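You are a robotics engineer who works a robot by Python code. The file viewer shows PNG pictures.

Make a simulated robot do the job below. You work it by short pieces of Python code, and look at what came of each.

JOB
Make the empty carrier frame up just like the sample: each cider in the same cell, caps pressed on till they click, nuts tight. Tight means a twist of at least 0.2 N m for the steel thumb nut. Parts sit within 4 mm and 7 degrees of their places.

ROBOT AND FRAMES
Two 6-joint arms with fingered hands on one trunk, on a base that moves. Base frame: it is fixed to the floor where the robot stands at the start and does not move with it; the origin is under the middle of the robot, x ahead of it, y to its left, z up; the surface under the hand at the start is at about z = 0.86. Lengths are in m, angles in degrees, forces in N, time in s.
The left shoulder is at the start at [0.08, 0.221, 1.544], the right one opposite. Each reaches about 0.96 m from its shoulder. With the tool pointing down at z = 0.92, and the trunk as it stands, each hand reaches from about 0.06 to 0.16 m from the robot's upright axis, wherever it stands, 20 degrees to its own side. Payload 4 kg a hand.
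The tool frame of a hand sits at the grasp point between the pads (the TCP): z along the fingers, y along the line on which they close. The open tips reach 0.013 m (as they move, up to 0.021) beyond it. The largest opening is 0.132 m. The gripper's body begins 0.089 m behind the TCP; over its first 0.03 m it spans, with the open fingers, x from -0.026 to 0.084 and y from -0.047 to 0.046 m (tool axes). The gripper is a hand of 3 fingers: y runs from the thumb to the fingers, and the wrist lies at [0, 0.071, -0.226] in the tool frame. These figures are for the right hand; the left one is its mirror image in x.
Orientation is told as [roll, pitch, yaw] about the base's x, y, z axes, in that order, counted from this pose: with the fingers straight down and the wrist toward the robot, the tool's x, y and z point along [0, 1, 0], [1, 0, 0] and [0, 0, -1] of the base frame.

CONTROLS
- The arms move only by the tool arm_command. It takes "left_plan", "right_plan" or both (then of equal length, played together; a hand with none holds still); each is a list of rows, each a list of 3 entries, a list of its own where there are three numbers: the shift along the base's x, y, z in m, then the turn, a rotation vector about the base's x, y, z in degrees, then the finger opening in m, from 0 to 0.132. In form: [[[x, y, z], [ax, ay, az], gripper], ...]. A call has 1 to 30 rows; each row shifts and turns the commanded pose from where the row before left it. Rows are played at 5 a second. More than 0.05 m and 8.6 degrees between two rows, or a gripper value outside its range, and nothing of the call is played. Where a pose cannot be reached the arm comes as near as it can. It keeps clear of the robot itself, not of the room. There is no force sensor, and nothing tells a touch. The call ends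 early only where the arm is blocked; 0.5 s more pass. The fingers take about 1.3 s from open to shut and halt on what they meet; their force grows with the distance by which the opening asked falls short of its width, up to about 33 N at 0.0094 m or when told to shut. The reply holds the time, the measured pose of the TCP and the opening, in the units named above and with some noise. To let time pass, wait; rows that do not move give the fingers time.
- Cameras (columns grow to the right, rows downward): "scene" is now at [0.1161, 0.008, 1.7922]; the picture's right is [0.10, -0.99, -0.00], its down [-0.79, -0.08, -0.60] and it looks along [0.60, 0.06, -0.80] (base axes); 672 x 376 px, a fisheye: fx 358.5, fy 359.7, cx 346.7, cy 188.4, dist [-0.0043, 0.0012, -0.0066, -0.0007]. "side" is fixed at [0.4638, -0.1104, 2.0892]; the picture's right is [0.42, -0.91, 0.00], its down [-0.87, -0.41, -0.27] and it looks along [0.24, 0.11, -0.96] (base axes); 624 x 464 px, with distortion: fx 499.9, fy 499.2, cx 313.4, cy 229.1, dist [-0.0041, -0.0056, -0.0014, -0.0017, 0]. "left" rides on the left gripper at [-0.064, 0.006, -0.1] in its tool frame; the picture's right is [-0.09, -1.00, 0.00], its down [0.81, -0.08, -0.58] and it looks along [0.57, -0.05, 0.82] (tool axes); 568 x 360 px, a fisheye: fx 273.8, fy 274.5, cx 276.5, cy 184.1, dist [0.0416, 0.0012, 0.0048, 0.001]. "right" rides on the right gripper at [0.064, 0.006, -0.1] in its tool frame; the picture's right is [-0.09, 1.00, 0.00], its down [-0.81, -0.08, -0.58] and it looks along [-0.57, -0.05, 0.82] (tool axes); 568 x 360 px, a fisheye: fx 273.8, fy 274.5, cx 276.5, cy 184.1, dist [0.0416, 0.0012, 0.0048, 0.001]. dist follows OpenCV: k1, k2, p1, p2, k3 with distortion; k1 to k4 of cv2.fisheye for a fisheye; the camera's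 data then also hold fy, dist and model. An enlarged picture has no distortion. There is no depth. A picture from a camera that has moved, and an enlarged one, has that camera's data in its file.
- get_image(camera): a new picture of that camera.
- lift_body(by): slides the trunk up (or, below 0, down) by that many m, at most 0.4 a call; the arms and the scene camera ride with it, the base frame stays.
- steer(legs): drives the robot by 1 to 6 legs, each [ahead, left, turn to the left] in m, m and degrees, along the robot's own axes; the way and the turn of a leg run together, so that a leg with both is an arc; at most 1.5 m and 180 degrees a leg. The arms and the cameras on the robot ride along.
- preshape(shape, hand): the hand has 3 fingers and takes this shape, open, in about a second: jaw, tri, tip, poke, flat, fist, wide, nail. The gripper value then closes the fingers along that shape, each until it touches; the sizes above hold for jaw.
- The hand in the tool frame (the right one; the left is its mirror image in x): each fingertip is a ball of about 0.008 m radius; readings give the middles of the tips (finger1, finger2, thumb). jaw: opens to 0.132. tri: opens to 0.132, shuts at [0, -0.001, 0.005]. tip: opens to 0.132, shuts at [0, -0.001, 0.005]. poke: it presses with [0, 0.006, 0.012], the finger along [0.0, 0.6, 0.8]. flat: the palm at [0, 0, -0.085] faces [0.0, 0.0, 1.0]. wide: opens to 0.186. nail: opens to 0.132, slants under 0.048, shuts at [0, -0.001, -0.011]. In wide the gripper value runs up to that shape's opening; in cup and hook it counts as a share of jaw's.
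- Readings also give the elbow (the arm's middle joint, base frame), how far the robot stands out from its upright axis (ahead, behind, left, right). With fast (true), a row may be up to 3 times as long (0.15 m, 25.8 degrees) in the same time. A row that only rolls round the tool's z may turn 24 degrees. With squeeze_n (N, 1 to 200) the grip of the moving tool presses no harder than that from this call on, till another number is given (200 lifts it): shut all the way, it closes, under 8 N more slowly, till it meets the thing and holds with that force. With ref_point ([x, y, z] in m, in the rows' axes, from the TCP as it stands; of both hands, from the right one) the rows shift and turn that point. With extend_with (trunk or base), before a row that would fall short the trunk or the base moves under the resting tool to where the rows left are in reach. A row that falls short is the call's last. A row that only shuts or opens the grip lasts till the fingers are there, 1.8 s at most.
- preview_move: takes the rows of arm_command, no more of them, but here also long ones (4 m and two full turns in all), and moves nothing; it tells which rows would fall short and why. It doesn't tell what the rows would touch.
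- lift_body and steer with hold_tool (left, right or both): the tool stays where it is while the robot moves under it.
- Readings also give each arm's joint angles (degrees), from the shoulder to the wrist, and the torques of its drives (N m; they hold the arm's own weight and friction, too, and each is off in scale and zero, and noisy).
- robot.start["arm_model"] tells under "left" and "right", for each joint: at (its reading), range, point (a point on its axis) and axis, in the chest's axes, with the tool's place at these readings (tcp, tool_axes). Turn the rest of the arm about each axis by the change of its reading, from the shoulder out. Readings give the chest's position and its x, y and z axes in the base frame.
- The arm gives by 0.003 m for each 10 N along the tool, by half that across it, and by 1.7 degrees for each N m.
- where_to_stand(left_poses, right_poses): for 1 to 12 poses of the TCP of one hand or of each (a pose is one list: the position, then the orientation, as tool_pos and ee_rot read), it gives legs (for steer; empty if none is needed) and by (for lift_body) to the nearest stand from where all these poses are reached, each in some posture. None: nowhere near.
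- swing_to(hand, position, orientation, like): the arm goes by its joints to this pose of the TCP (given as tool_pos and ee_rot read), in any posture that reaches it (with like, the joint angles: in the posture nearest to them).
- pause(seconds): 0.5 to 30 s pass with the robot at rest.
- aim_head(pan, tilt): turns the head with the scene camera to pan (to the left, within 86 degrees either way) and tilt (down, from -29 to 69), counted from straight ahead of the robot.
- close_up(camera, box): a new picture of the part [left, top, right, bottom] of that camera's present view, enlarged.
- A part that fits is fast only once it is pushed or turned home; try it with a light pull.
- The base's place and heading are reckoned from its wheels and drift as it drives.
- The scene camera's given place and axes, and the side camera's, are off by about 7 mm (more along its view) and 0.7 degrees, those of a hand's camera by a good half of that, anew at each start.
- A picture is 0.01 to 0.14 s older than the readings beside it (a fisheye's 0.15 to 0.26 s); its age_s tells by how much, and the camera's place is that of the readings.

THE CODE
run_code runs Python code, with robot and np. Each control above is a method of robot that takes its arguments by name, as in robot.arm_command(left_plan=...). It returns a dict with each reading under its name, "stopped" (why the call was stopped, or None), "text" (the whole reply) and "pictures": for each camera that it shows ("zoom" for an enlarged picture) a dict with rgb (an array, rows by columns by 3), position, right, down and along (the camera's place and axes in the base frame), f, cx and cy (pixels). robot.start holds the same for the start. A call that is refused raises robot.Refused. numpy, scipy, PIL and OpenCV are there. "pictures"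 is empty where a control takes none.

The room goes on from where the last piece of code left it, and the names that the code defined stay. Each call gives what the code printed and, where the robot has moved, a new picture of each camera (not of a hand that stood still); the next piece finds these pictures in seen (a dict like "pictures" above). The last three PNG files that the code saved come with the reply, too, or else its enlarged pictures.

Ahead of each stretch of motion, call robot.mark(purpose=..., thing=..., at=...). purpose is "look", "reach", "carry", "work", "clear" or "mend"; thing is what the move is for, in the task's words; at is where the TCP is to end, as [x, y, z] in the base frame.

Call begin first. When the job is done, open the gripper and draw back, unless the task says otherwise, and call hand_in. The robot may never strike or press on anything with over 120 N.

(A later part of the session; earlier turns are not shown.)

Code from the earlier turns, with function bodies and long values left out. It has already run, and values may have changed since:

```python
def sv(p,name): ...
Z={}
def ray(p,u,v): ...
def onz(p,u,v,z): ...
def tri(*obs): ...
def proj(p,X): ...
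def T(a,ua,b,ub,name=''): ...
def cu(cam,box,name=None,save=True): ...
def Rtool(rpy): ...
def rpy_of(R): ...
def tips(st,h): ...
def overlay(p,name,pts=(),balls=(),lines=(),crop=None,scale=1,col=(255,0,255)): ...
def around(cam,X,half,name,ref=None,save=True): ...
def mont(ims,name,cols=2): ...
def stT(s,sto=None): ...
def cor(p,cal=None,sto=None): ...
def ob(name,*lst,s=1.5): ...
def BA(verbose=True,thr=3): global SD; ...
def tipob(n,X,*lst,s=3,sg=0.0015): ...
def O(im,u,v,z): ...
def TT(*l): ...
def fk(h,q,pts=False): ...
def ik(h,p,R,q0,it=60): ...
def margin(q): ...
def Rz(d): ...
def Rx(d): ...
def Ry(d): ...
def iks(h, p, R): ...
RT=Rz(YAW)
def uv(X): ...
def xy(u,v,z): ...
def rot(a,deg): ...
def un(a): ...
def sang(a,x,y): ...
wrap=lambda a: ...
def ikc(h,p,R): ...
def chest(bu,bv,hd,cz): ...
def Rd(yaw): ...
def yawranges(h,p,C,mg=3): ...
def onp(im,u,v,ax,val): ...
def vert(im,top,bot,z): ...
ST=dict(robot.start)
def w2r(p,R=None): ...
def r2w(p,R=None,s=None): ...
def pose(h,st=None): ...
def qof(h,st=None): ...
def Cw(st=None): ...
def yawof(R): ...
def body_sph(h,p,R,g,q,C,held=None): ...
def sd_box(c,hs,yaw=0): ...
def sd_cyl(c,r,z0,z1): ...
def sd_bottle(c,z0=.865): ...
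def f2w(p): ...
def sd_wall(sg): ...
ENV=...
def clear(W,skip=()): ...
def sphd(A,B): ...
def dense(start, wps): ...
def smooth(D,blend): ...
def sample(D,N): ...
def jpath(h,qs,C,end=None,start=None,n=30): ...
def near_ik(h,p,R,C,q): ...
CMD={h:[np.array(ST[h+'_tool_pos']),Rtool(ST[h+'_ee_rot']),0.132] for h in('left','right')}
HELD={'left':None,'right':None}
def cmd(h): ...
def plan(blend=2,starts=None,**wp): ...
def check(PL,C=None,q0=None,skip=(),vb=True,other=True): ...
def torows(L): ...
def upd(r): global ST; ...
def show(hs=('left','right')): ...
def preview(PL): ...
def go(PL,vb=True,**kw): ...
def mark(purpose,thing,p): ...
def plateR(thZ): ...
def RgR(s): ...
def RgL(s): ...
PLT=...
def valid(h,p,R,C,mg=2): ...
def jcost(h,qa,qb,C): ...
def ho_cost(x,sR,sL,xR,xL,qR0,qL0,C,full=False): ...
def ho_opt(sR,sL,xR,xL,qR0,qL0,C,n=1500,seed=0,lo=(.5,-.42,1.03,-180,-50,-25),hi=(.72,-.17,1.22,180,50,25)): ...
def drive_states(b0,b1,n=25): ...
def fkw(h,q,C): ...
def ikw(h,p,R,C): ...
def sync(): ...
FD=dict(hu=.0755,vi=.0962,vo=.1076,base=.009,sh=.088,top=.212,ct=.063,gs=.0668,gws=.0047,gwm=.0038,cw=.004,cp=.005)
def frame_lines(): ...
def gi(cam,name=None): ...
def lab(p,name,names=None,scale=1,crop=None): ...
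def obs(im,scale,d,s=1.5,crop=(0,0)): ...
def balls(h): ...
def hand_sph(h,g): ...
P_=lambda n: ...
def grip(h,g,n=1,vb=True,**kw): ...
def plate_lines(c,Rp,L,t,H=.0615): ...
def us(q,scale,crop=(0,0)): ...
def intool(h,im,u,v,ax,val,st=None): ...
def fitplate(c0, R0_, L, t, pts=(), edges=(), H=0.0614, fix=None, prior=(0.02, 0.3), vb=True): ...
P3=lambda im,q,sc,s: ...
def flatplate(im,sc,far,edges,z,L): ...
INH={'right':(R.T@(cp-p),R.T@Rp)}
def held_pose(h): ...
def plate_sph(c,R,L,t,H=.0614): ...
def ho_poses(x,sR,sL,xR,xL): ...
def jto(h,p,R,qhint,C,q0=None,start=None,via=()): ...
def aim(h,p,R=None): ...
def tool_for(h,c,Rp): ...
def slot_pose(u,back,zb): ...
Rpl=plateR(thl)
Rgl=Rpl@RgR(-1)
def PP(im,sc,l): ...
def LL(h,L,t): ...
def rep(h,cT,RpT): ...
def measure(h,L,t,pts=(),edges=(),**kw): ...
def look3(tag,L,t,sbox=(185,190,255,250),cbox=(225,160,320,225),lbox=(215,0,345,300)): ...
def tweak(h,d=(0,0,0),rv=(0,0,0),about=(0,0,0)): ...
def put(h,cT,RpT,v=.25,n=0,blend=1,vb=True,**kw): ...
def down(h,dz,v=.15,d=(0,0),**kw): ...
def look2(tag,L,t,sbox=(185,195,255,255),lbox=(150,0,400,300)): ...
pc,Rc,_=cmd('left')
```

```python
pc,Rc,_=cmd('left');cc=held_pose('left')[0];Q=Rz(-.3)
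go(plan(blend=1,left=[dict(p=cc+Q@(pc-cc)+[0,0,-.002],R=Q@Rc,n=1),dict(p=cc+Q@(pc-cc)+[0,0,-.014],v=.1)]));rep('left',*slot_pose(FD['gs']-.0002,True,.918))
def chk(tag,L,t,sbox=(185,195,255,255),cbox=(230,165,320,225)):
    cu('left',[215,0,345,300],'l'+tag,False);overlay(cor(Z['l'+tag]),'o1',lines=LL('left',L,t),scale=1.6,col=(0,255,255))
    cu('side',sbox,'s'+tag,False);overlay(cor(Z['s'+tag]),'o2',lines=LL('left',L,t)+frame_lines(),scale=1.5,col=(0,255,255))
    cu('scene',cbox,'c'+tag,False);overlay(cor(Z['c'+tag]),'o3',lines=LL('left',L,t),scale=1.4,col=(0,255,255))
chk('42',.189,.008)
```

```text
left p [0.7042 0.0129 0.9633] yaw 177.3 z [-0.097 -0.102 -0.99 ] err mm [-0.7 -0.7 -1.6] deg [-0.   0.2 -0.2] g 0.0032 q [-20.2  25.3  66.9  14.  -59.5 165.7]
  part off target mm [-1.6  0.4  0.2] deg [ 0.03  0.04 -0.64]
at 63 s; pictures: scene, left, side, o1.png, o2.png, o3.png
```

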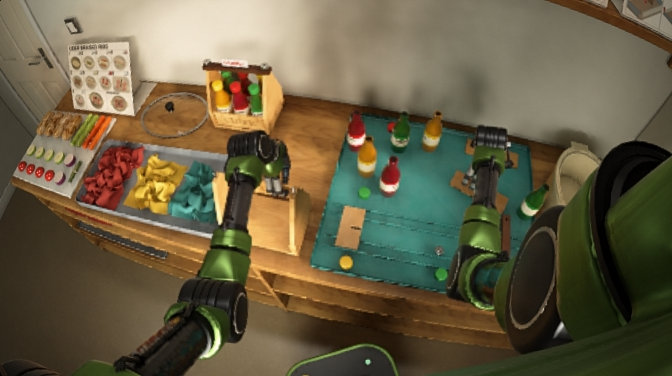

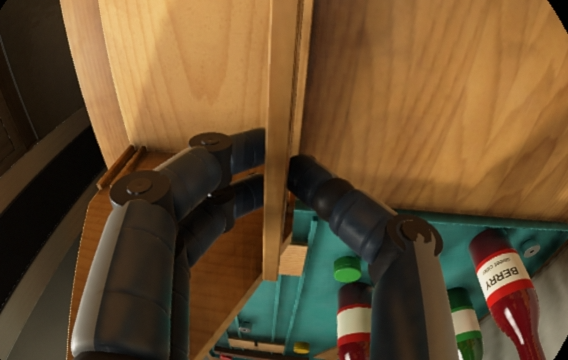

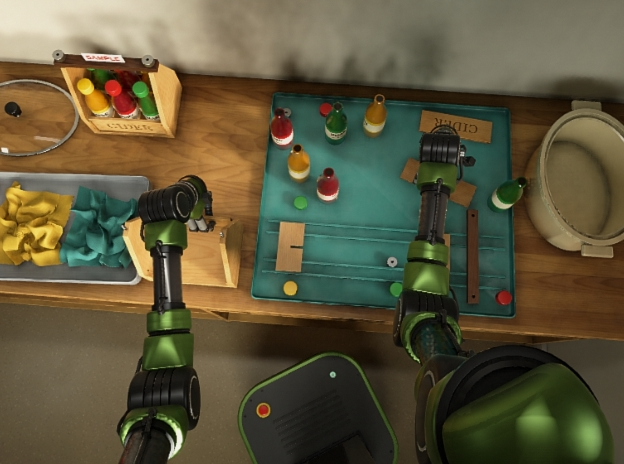

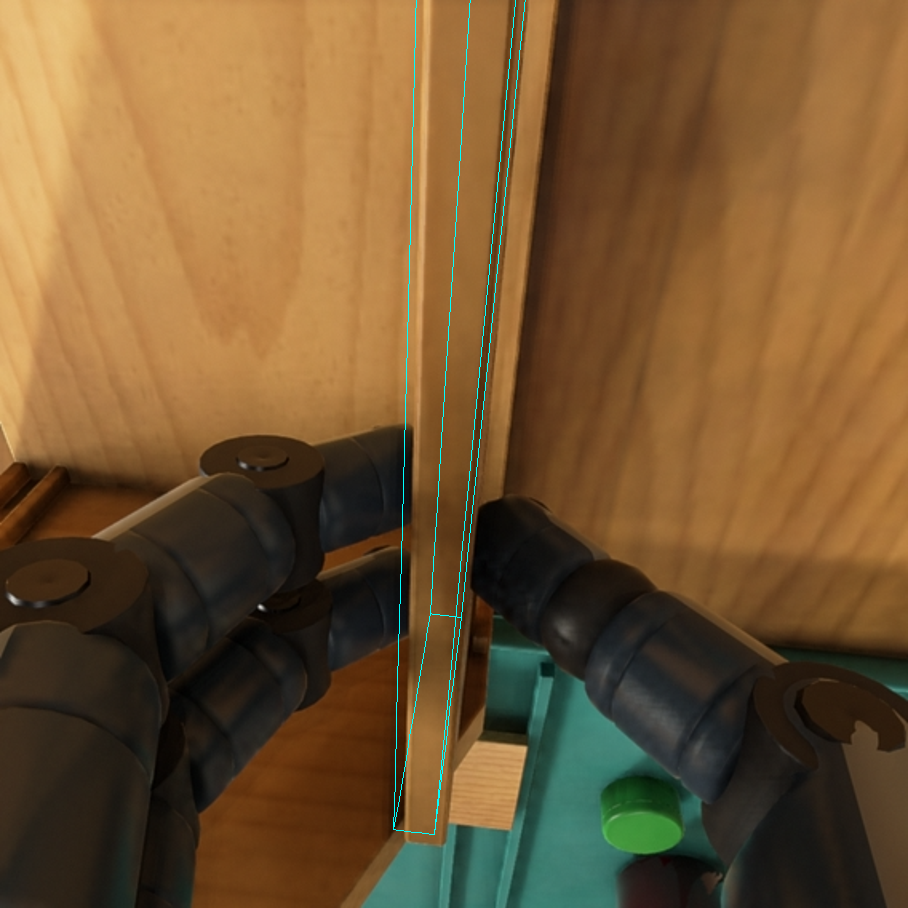

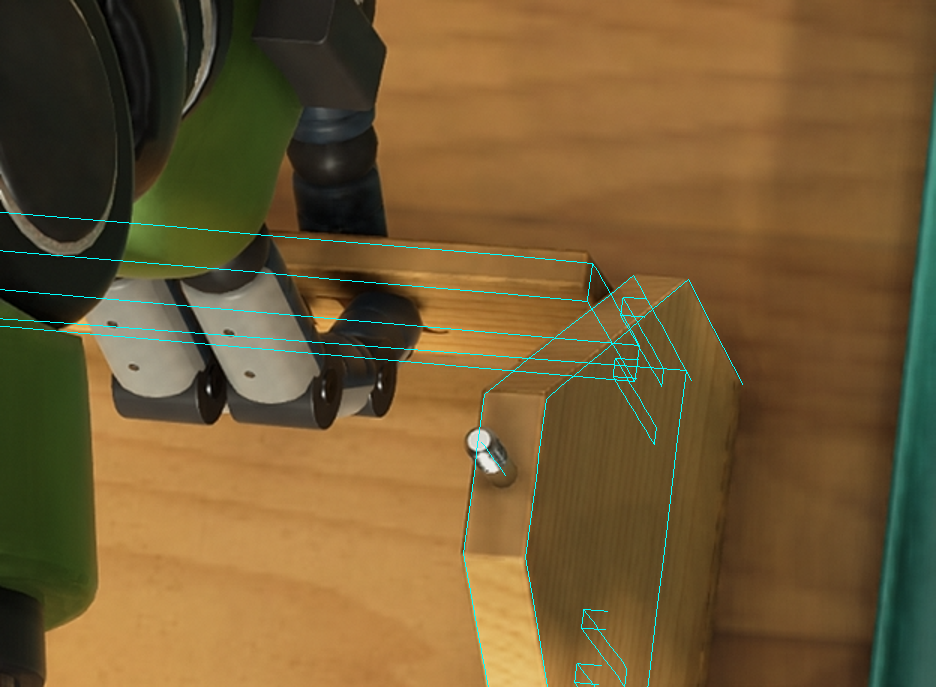

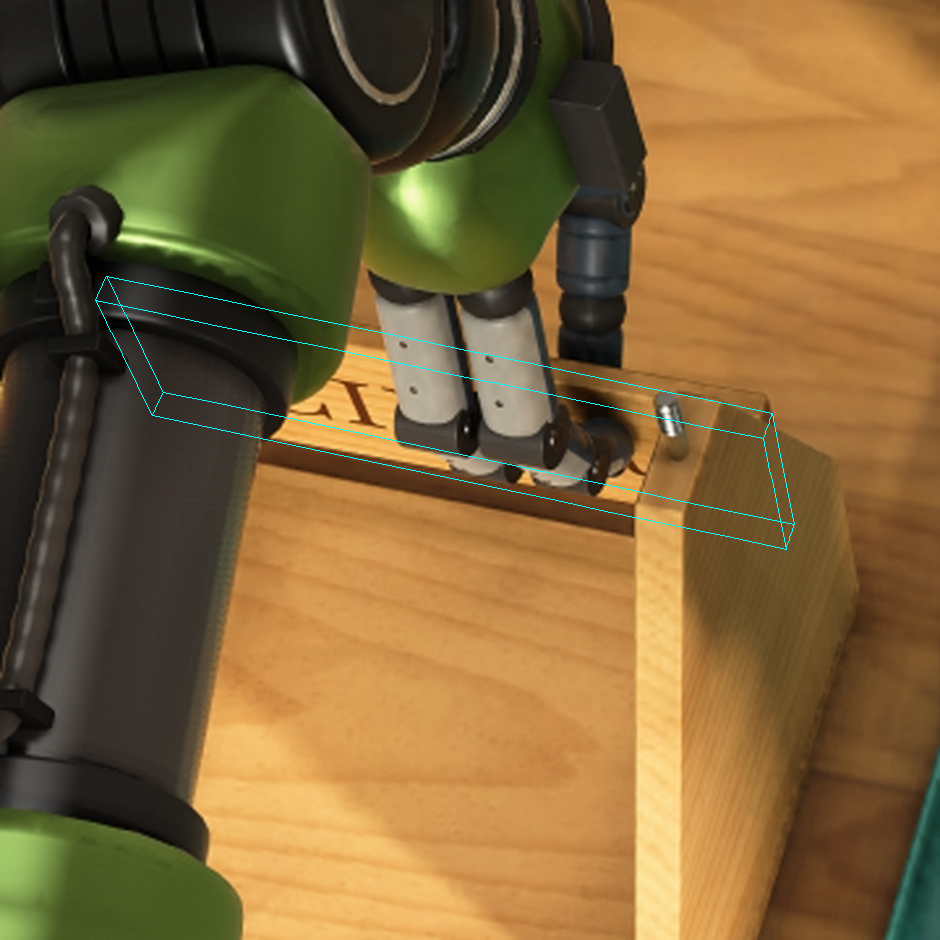

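```python
pc,Rc,_=cmd('left');cc=held_pose('left')[0];Q=Rz(.4)
go(plan(blend=1,left=[dict(p=cc+Q@(pc-cc)+[.0007,0,-.012],R=Q@Rc,v=.2),dict(p=cc+Q@(pc-cc)+[.0007,0,-.042],v=.25),dict(p=cc+Q@(pc-cc)+[.0007,0,-.050],v=.12)]));rep('left',*slot_pose(FD['gs']-.0002,True,.871))
chk('43',.189,.008)
```

```text
left p [0.707  0.0149 0.9196] yaw 178.0 z [-0.094 -0.101 -0.99 ] err mm [1.3 1.3 4.7] deg [0.1 0.1 0.1] g 0.0036 q [-20.2  27.5  55.5  15.3 -50.5 163.5]
  part off target mm [0.9 2.5 3.5] deg [ 0.13 -0.06  0.05]
at 65 s; pictures: scene, left, side, o1.png, o2.png, o3.png
```

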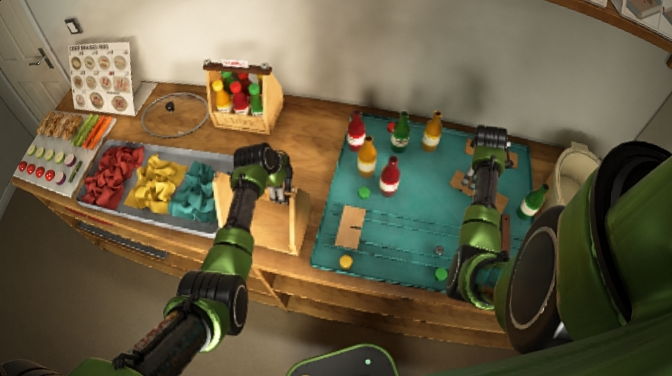

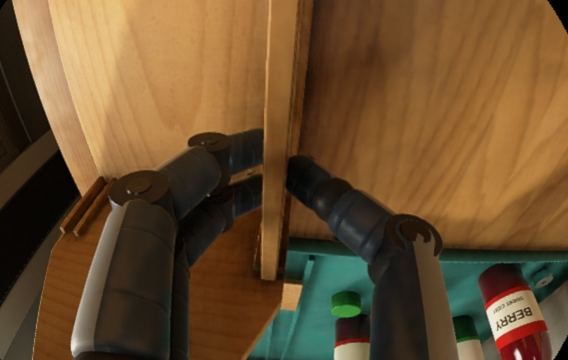

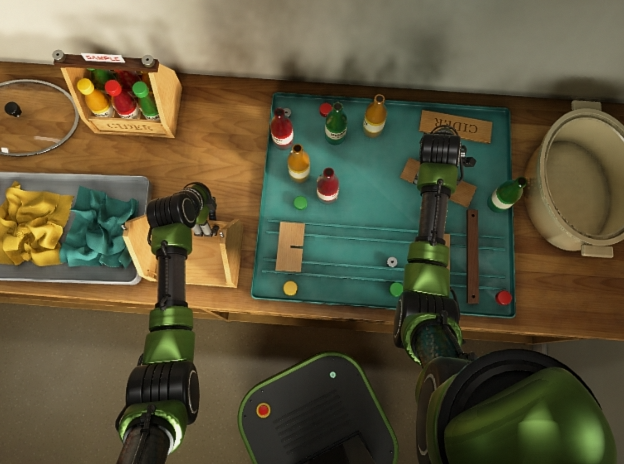

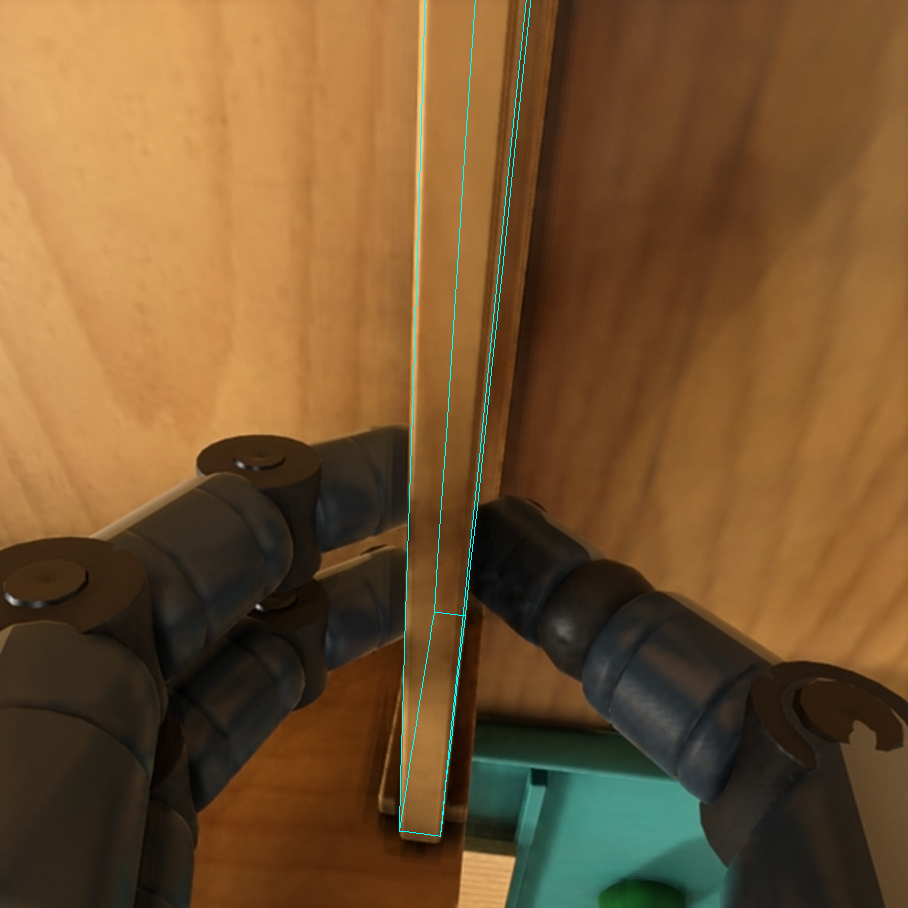

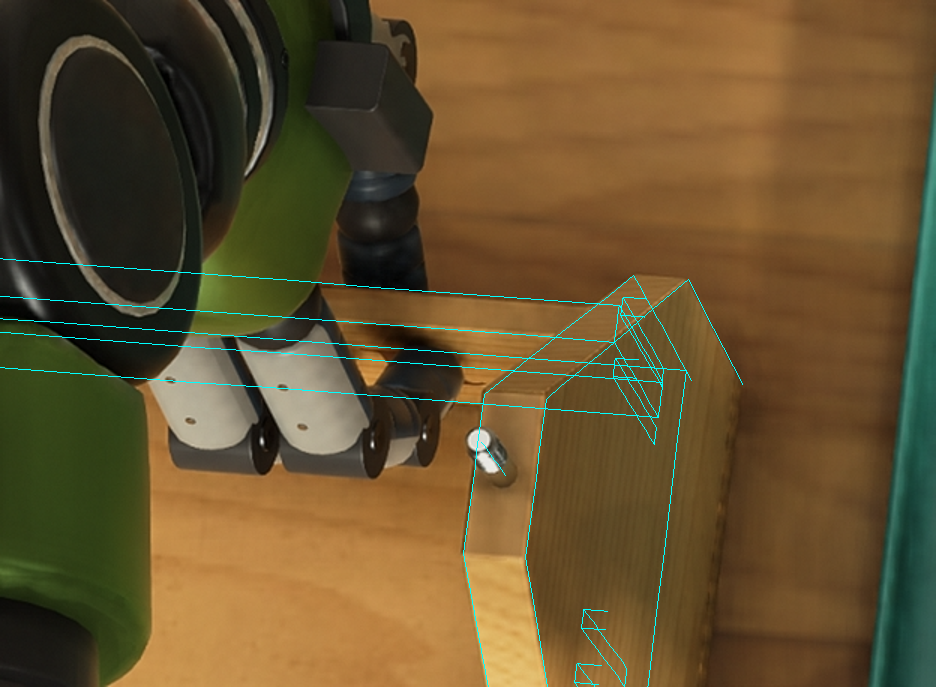

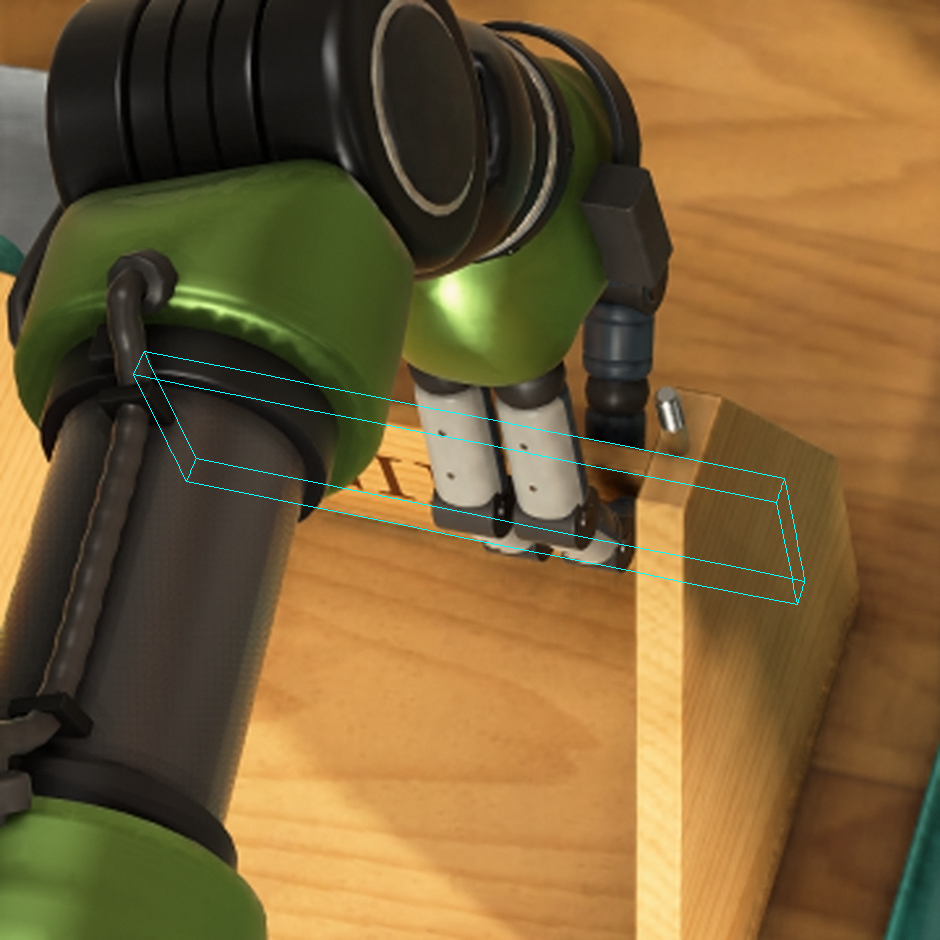

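```python
FD.update(base=.0115);ZB=.874
ENV['slatB']=sd_box(f2w([FD['gs'],0,.042]),(.004,.095,.031))
sync();C=Cw();LEAN=0.
qLm=valid('left',(.62,.04,1.08),Rd(158),C)[0];print(qLm)
x,i=ho_opt(-1,-1,-.044,.008,qof('right'),qLm,C,lo=(.60,-.42,1.0,-180,-50,-25),hi=(.72,-.2,1.2,180,50,25));print(x.round(3),i);HO=x;HI=i
cu('right',[190,0,350,210],'r44',False);overlay(cor(Z['r44']),'o1',lines=plate_lines(PLT['long']['c'],plateR(PLT['long']['th']),.189,.006),scale=1.6,col=(0,255,255))
```

```text
[-14.3904  13.5596 102.7486  23.7322 -83.6717 146.0932]
[  0.673  -0.21    1.123 -44.067 -32.123 -20.647] {'c': np.float64(22.1), 'cR': np.float64(9.7), 'cL': np.float64(6.2), 'd': 0.051, 'e': 0.05, 'qR': array([ -37.1758,    8.6577,   87.2792,  -96.7543,  -98.077 , -114.5169]), 'qL': array([-42.694 ,  51.8726,  46.608 ,  18.7769, -98.4242, 162.9835])}
at 65 s; pictures: o1.png
```

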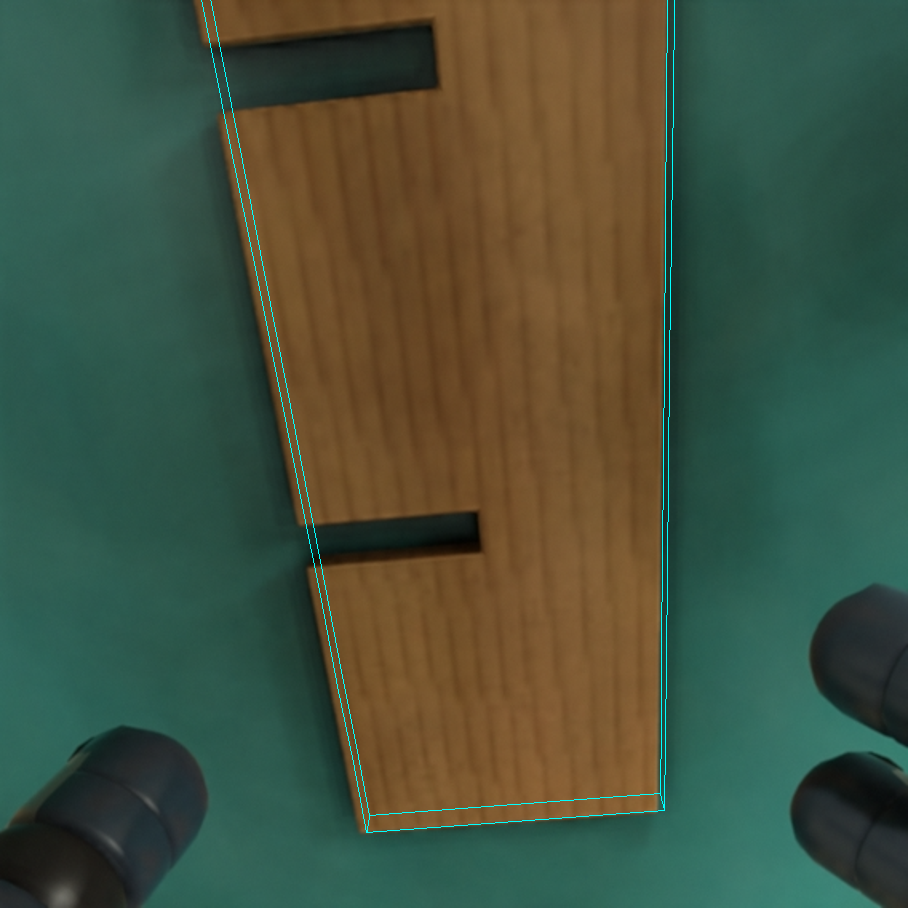

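```python
PLT['long']['c']=PLT['long']['c']+Rpl[:,2]*.0011;pgl=PLT['long']['c']+Rpl[:,0]*-.044;pgl[2]=.8764
(pR,RR),(pL,RL),Rp=ho_poses(HO,-1,-1,-.044,.008);pre=pL-RL[:,2]*.06
HELD['left']=None;pc,Rc,_=cmd('left')
up1=pc+[0,0,.06];up2=pc+[-.015,.0,.17];Ru=Rz(-12)@Rc;q2=near_ik('left',up2,Ru,C,qof('left'))
wl=[dict(p=pc+[0,0,.004],g=.028,n=2),dict(p=up1,v=.7),dict(p=up2,R=Ru),dict(path=jto('left',pre,RL,HI['qL'],C,q0=q2,start=(up2,Ru)),g=.034)]
a=aim('right',pgl,Rgl);a['p'][2]=pgl[2]
wr=[dict(p=a['p']+[0,0,.012],R=a['R'],g=.072,v=.4),dict(p=a['p'],v=.12)]
PL=plan(left=wl,right=wr);o=check(PL,skip=('table','slatB'));print([p[0].round(3).tolist() for p in PL['left'][::2]])
```

```text
left rows 15 margin (6.8, 4.5, 'j5') clear (0.0293, 'wallR', 7, 8.5) maxstep 10 q [-43.  65.  29.  19. -94. 161.]
right rows 15 margin (12.9, 0.5, 'j5') clear (0.088, 'bG2', 29, 15.0) maxstep 2 q [  35.   18.   62.  -16.  -43. -155.]
arm-arm [ 0.1757 19.     38.     15.    ]
[[0.706, 0.014, 0.915], [0.706, 0.014, 0.917], [0.706, 0.014, 0.945], [0.7, 0.014, 1.017], [0.702, -0.005, 1.082], [0.729, -0.077, 1.107], [0.733, -0.155, 1.142], [0.718, -0.215, 1.18]]
at 65 s; pictures: none, as the robot has not moved
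```

```python
mark('reach','long divider',pgl);r=go(PL,squeeze_n=200);print([r2w(t) for t in tips(ST,'right')])
cu('side',[120,200,250,300],'s45',False);cb,Rb=slot_pose(FD['gs'],True,ZB)
overlay(cor(Z['s45']),'o1',lines=plate_lines(cb,Rb,.189,.008),scale=1.6,col=(0,255,255))
cu('right',[175,60,395,260],'r45',False);overlay(cor(Z['r45']),'o2',lines=plate_lines(PLT['long']['c'],Rpl,.189,.006),scale=1.5,col=(0,255,255))
```

```text
left p [ 0.7154 -0.2217  1.1835] yaw 135.7 z [-0.608  0.097 -0.788] err mm [ 0.2  2.  -3. ] deg [ 0.2  0.4 -0.1] g 0.0328 q [-42.6  63.5  31.4  18.3 -95.2 161.6]
right p [ 0.8951 -0.5043  0.8782] yaw 158.8 z [-0.007  0.003 -1.   ] err mm [-0.6  0.2  1.8] deg [0.2 0.3 0.1] g 0.0724 q [  35.6   17.4   63.7  -15.   -43.4 -156.3]
[array([ 0.8498, -0.4992,  0.8737]), array([ 0.858 , -0.4776,  0.8727]), array([ 0.938 , -0.5212,  0.874 ])]
at 69 s; pictures: scene, right, left, side, o1.png, o2.png
```

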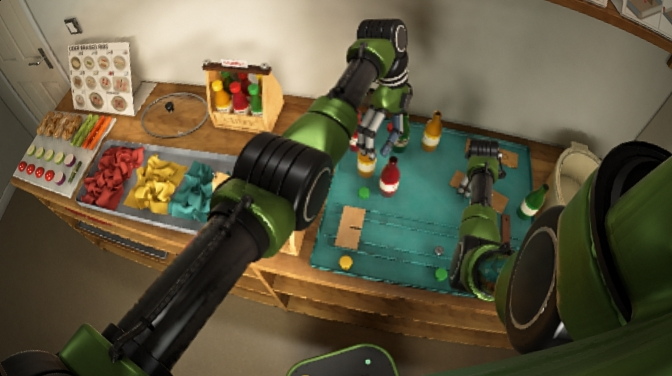

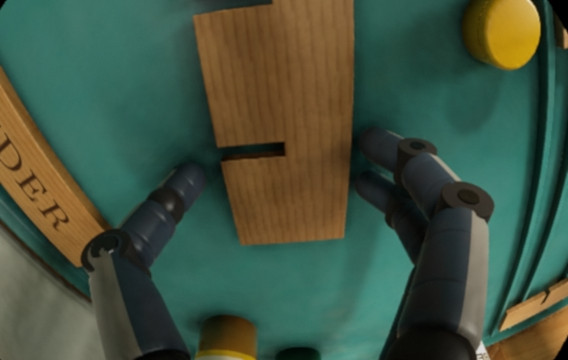

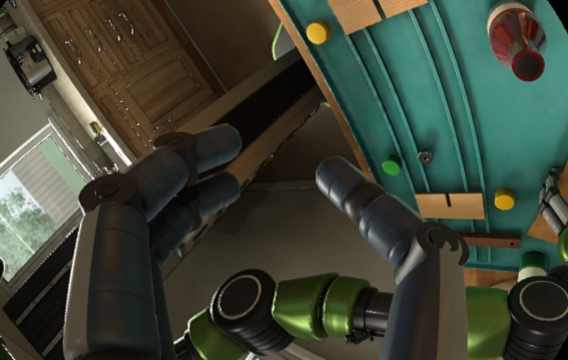

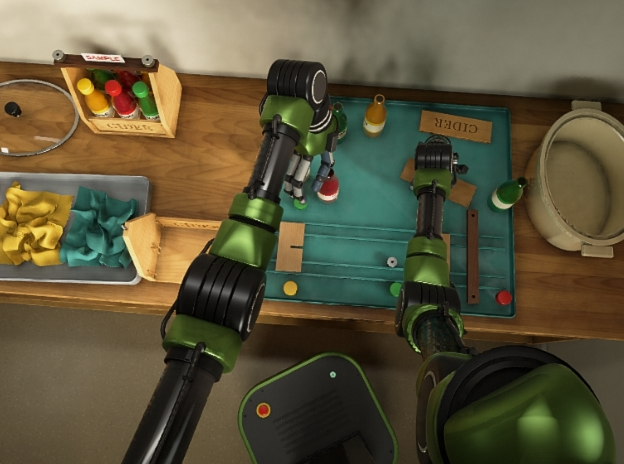

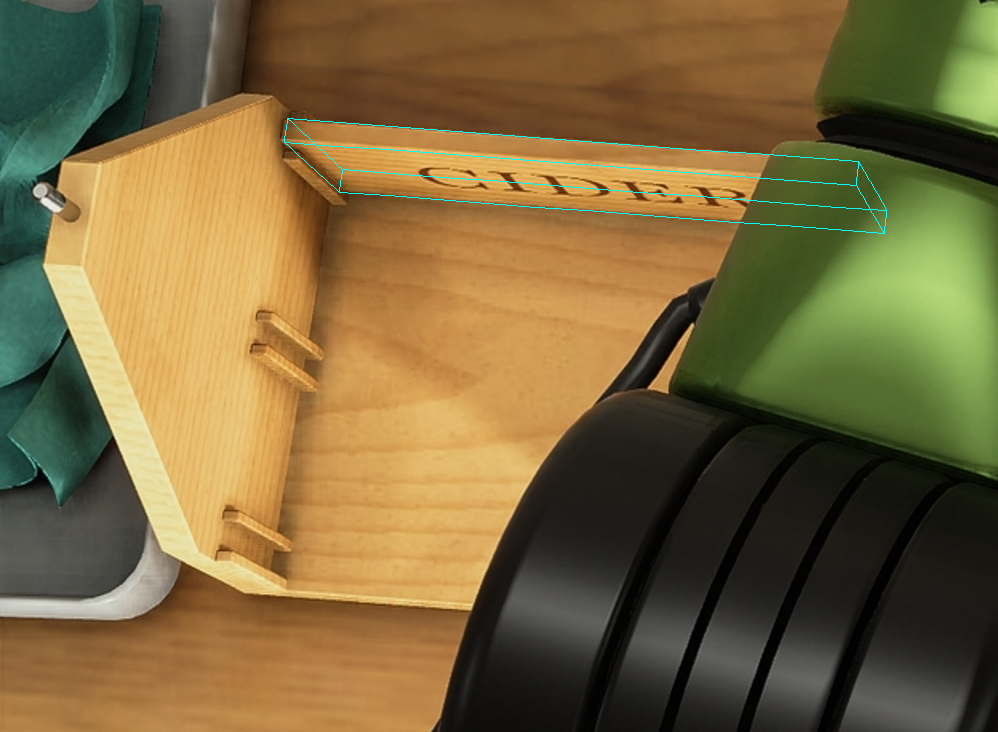

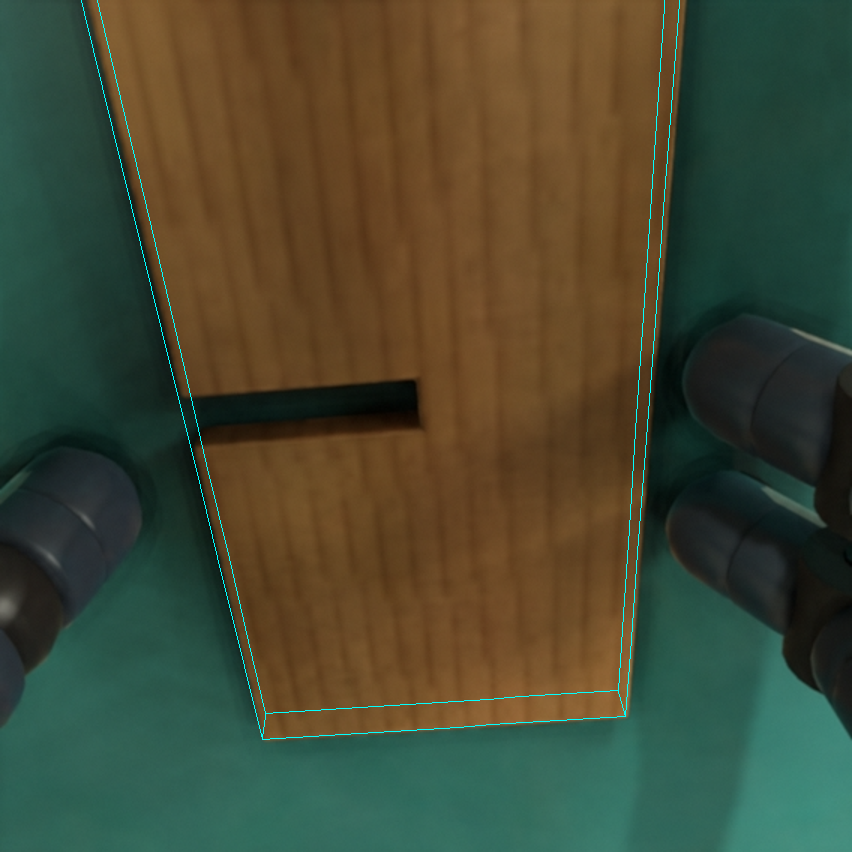

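```python
grip('right',0.,squeeze_n=9)
cu('right',[175,60,395,260],'r46',False);overlay(cor(Z['r46']),'o1',balls=[(RT@r2w(t),.008) for t in tips(ST,'right')],scale=1.4,col=(0,255,255))
```

```text
right p [ 0.8959 -0.5055  0.8787] yaw 158.9 z [-0.002  0.001 -1.   ] err mm [ 0.2 -1.1  2.3] deg [0.1 0.1 0.2] g 0.0557 q [  35.6   17.3   63.7  -15.2  -43.1 -156.1]
  tips [[0.012, 0.0371, 0.0049], [-0.0122, 0.0375, 0.0053], [0.0004, -0.0363, 0.0047]]
at 70 s; pictures: scene, right, side, o1.png
```

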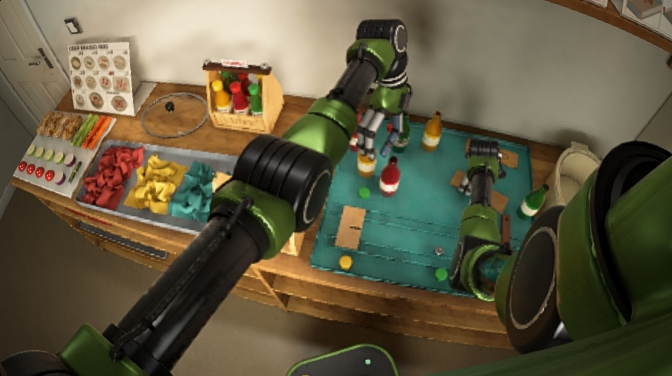

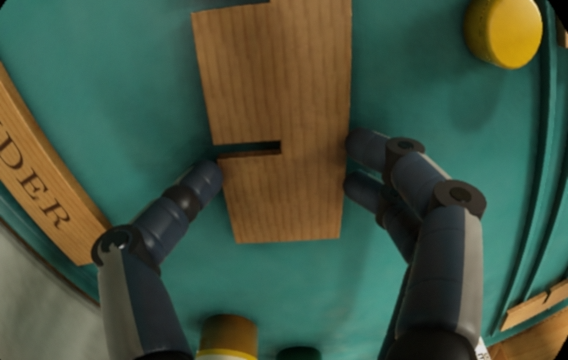

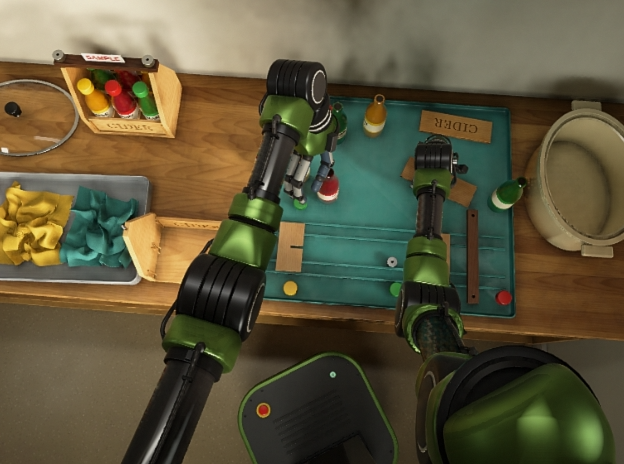

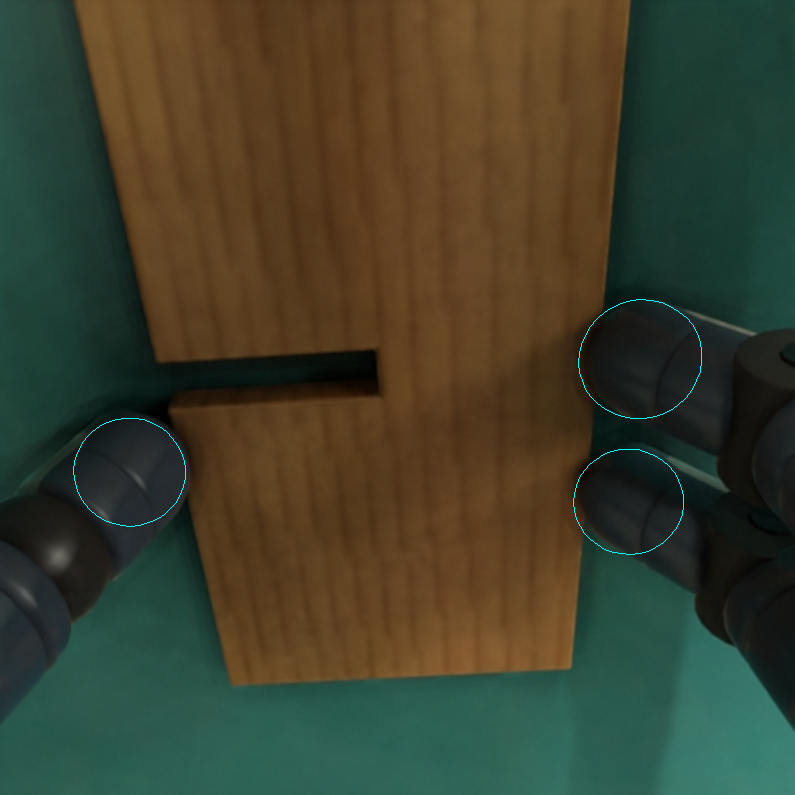

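```python
grip('right',0.,squeeze_n=4.5)
p,R=pose('right');INH['right']=(R.T@(PLT['long']['c']-p),R.T@Rpl)
pc,Rc,_=cmd('right');mark('carry','long divider',pc+[0,0,.022])
go(plan(blend=1,right=[dict(p=pc+[0,0,.022],v=.17)]));print(ST['right_fingertips'])
cu('right',[175,0,395,260],'r47',False);overlay(cor(Z['r47']),'o1',lines=LL('right',.189,.006),scale=1.6,col=(0,255,255))
cu('side',[395,150,485,215],'s47',False);overlay(cor(Z['s47']),'o2',lines=LL('right',.189,.006),scale=1.4,col=(0,255,255))
```

```text
right p [ 0.8961 -0.5057  0.8785] yaw 158.9 z [ 0.  0. -1.] err mm [ 0.4 -1.2  2.1] deg [ 0.1 -0.   0.2] g 0.0546 q [  35.6   17.3   63.7  -15.2  -43.  -156. ]
  tips [[0.0118, 0.0358, 0.0045], [-0.0124, 0.036, 0.0053], [-0.0005, -0.0343, 0.0048]]
right p [ 0.8965 -0.5038  0.8981] yaw 158.9 z [-0.002 -0.001 -1.   ] err mm [ 0.7  0.6 -0.3] deg [0.  0.1 0.2] g 0.022 q [  35.5   16.2   68.8  -14.3  -46.9 -157.4]
[[0.0119, 0.0195, 0.0053], [-0.0125, 0.0207, 0.0054], [0.0008, -0.0192, 0.0035]]
at 73 s; pictures: scene, right, side, o1.png, o2.png
```

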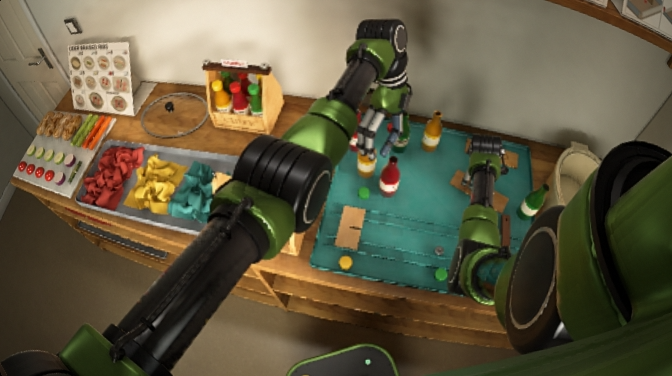

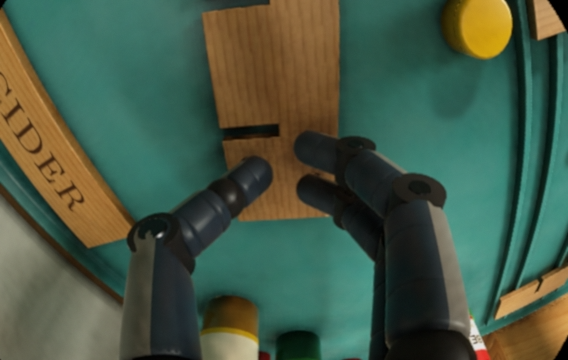

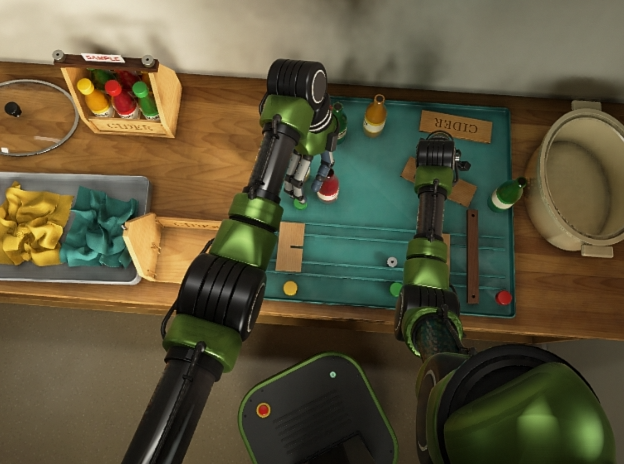

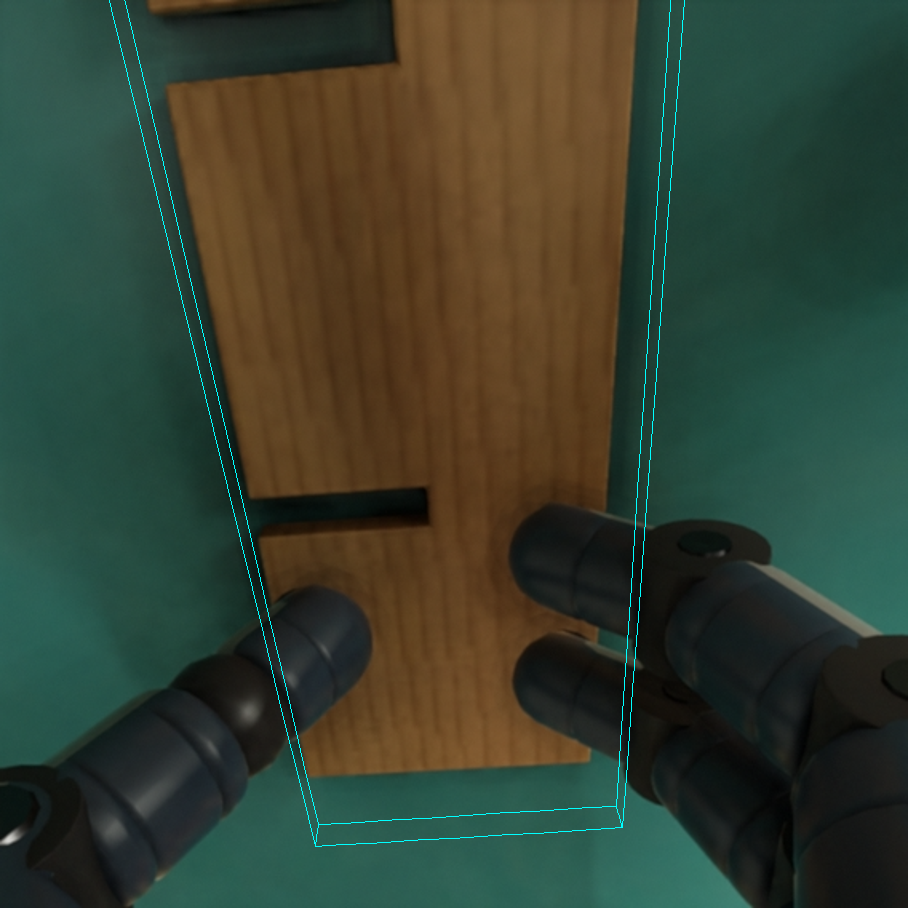

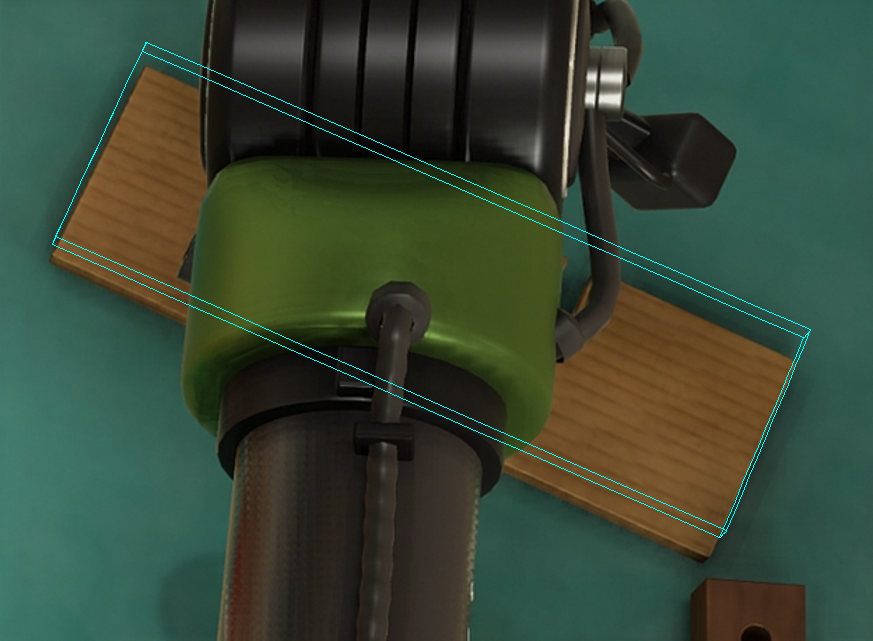

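```python
mark('mend','long divider',pgl)
r=upd(robot.preshape(shape='nail',hand='right'));CMD['right'][2]=.132;print(ST['right_fingertips'],ST['right_grip_width'])
grip('right',.07,squeeze_n=200)
cu('right',[160,140,240,230],'r48',False);cu('right',[335,110,425,215],'r49',False)
B=[(RT@r2w(t),.008) for t in tips(ST,'right')]
mont([overlay(cor(Z[n]),None,balls=B,col=(0,255,255),scale=1.3) for n in('r48','r49')],'o1')
ref=cor(gi('left'));around('left',RT@pose('right')[0],35,'l48',ref=ref,save=False);overlay(cor(Z['l48']),'o2',balls=B,col=(0,255,255),scale=1.6)
```

```text
[[0.0128, 0.0683, 0.0069], [-0.0124, 0.0676, 0.0075], [0.0003, -0.0717, 0.0062]] 0.1316
right p [ 0.8965 -0.5038  0.898 ] yaw 158.9 z [-0.002  0.001 -1.   ] err mm [ 0.7  0.6 -0.4] deg [0.1 0.1 0.2] g 0.0707 q [  35.5   16.2   68.7  -14.3  -46.9 -157.4]
  tips [[0.0122, 0.0401, 0.0052], [-0.0118, 0.0395, 0.0045], [0.0004, -0.0401, 0.0036]]
at 76 s; pictures: scene, right, side, o1.png, o2.png
```

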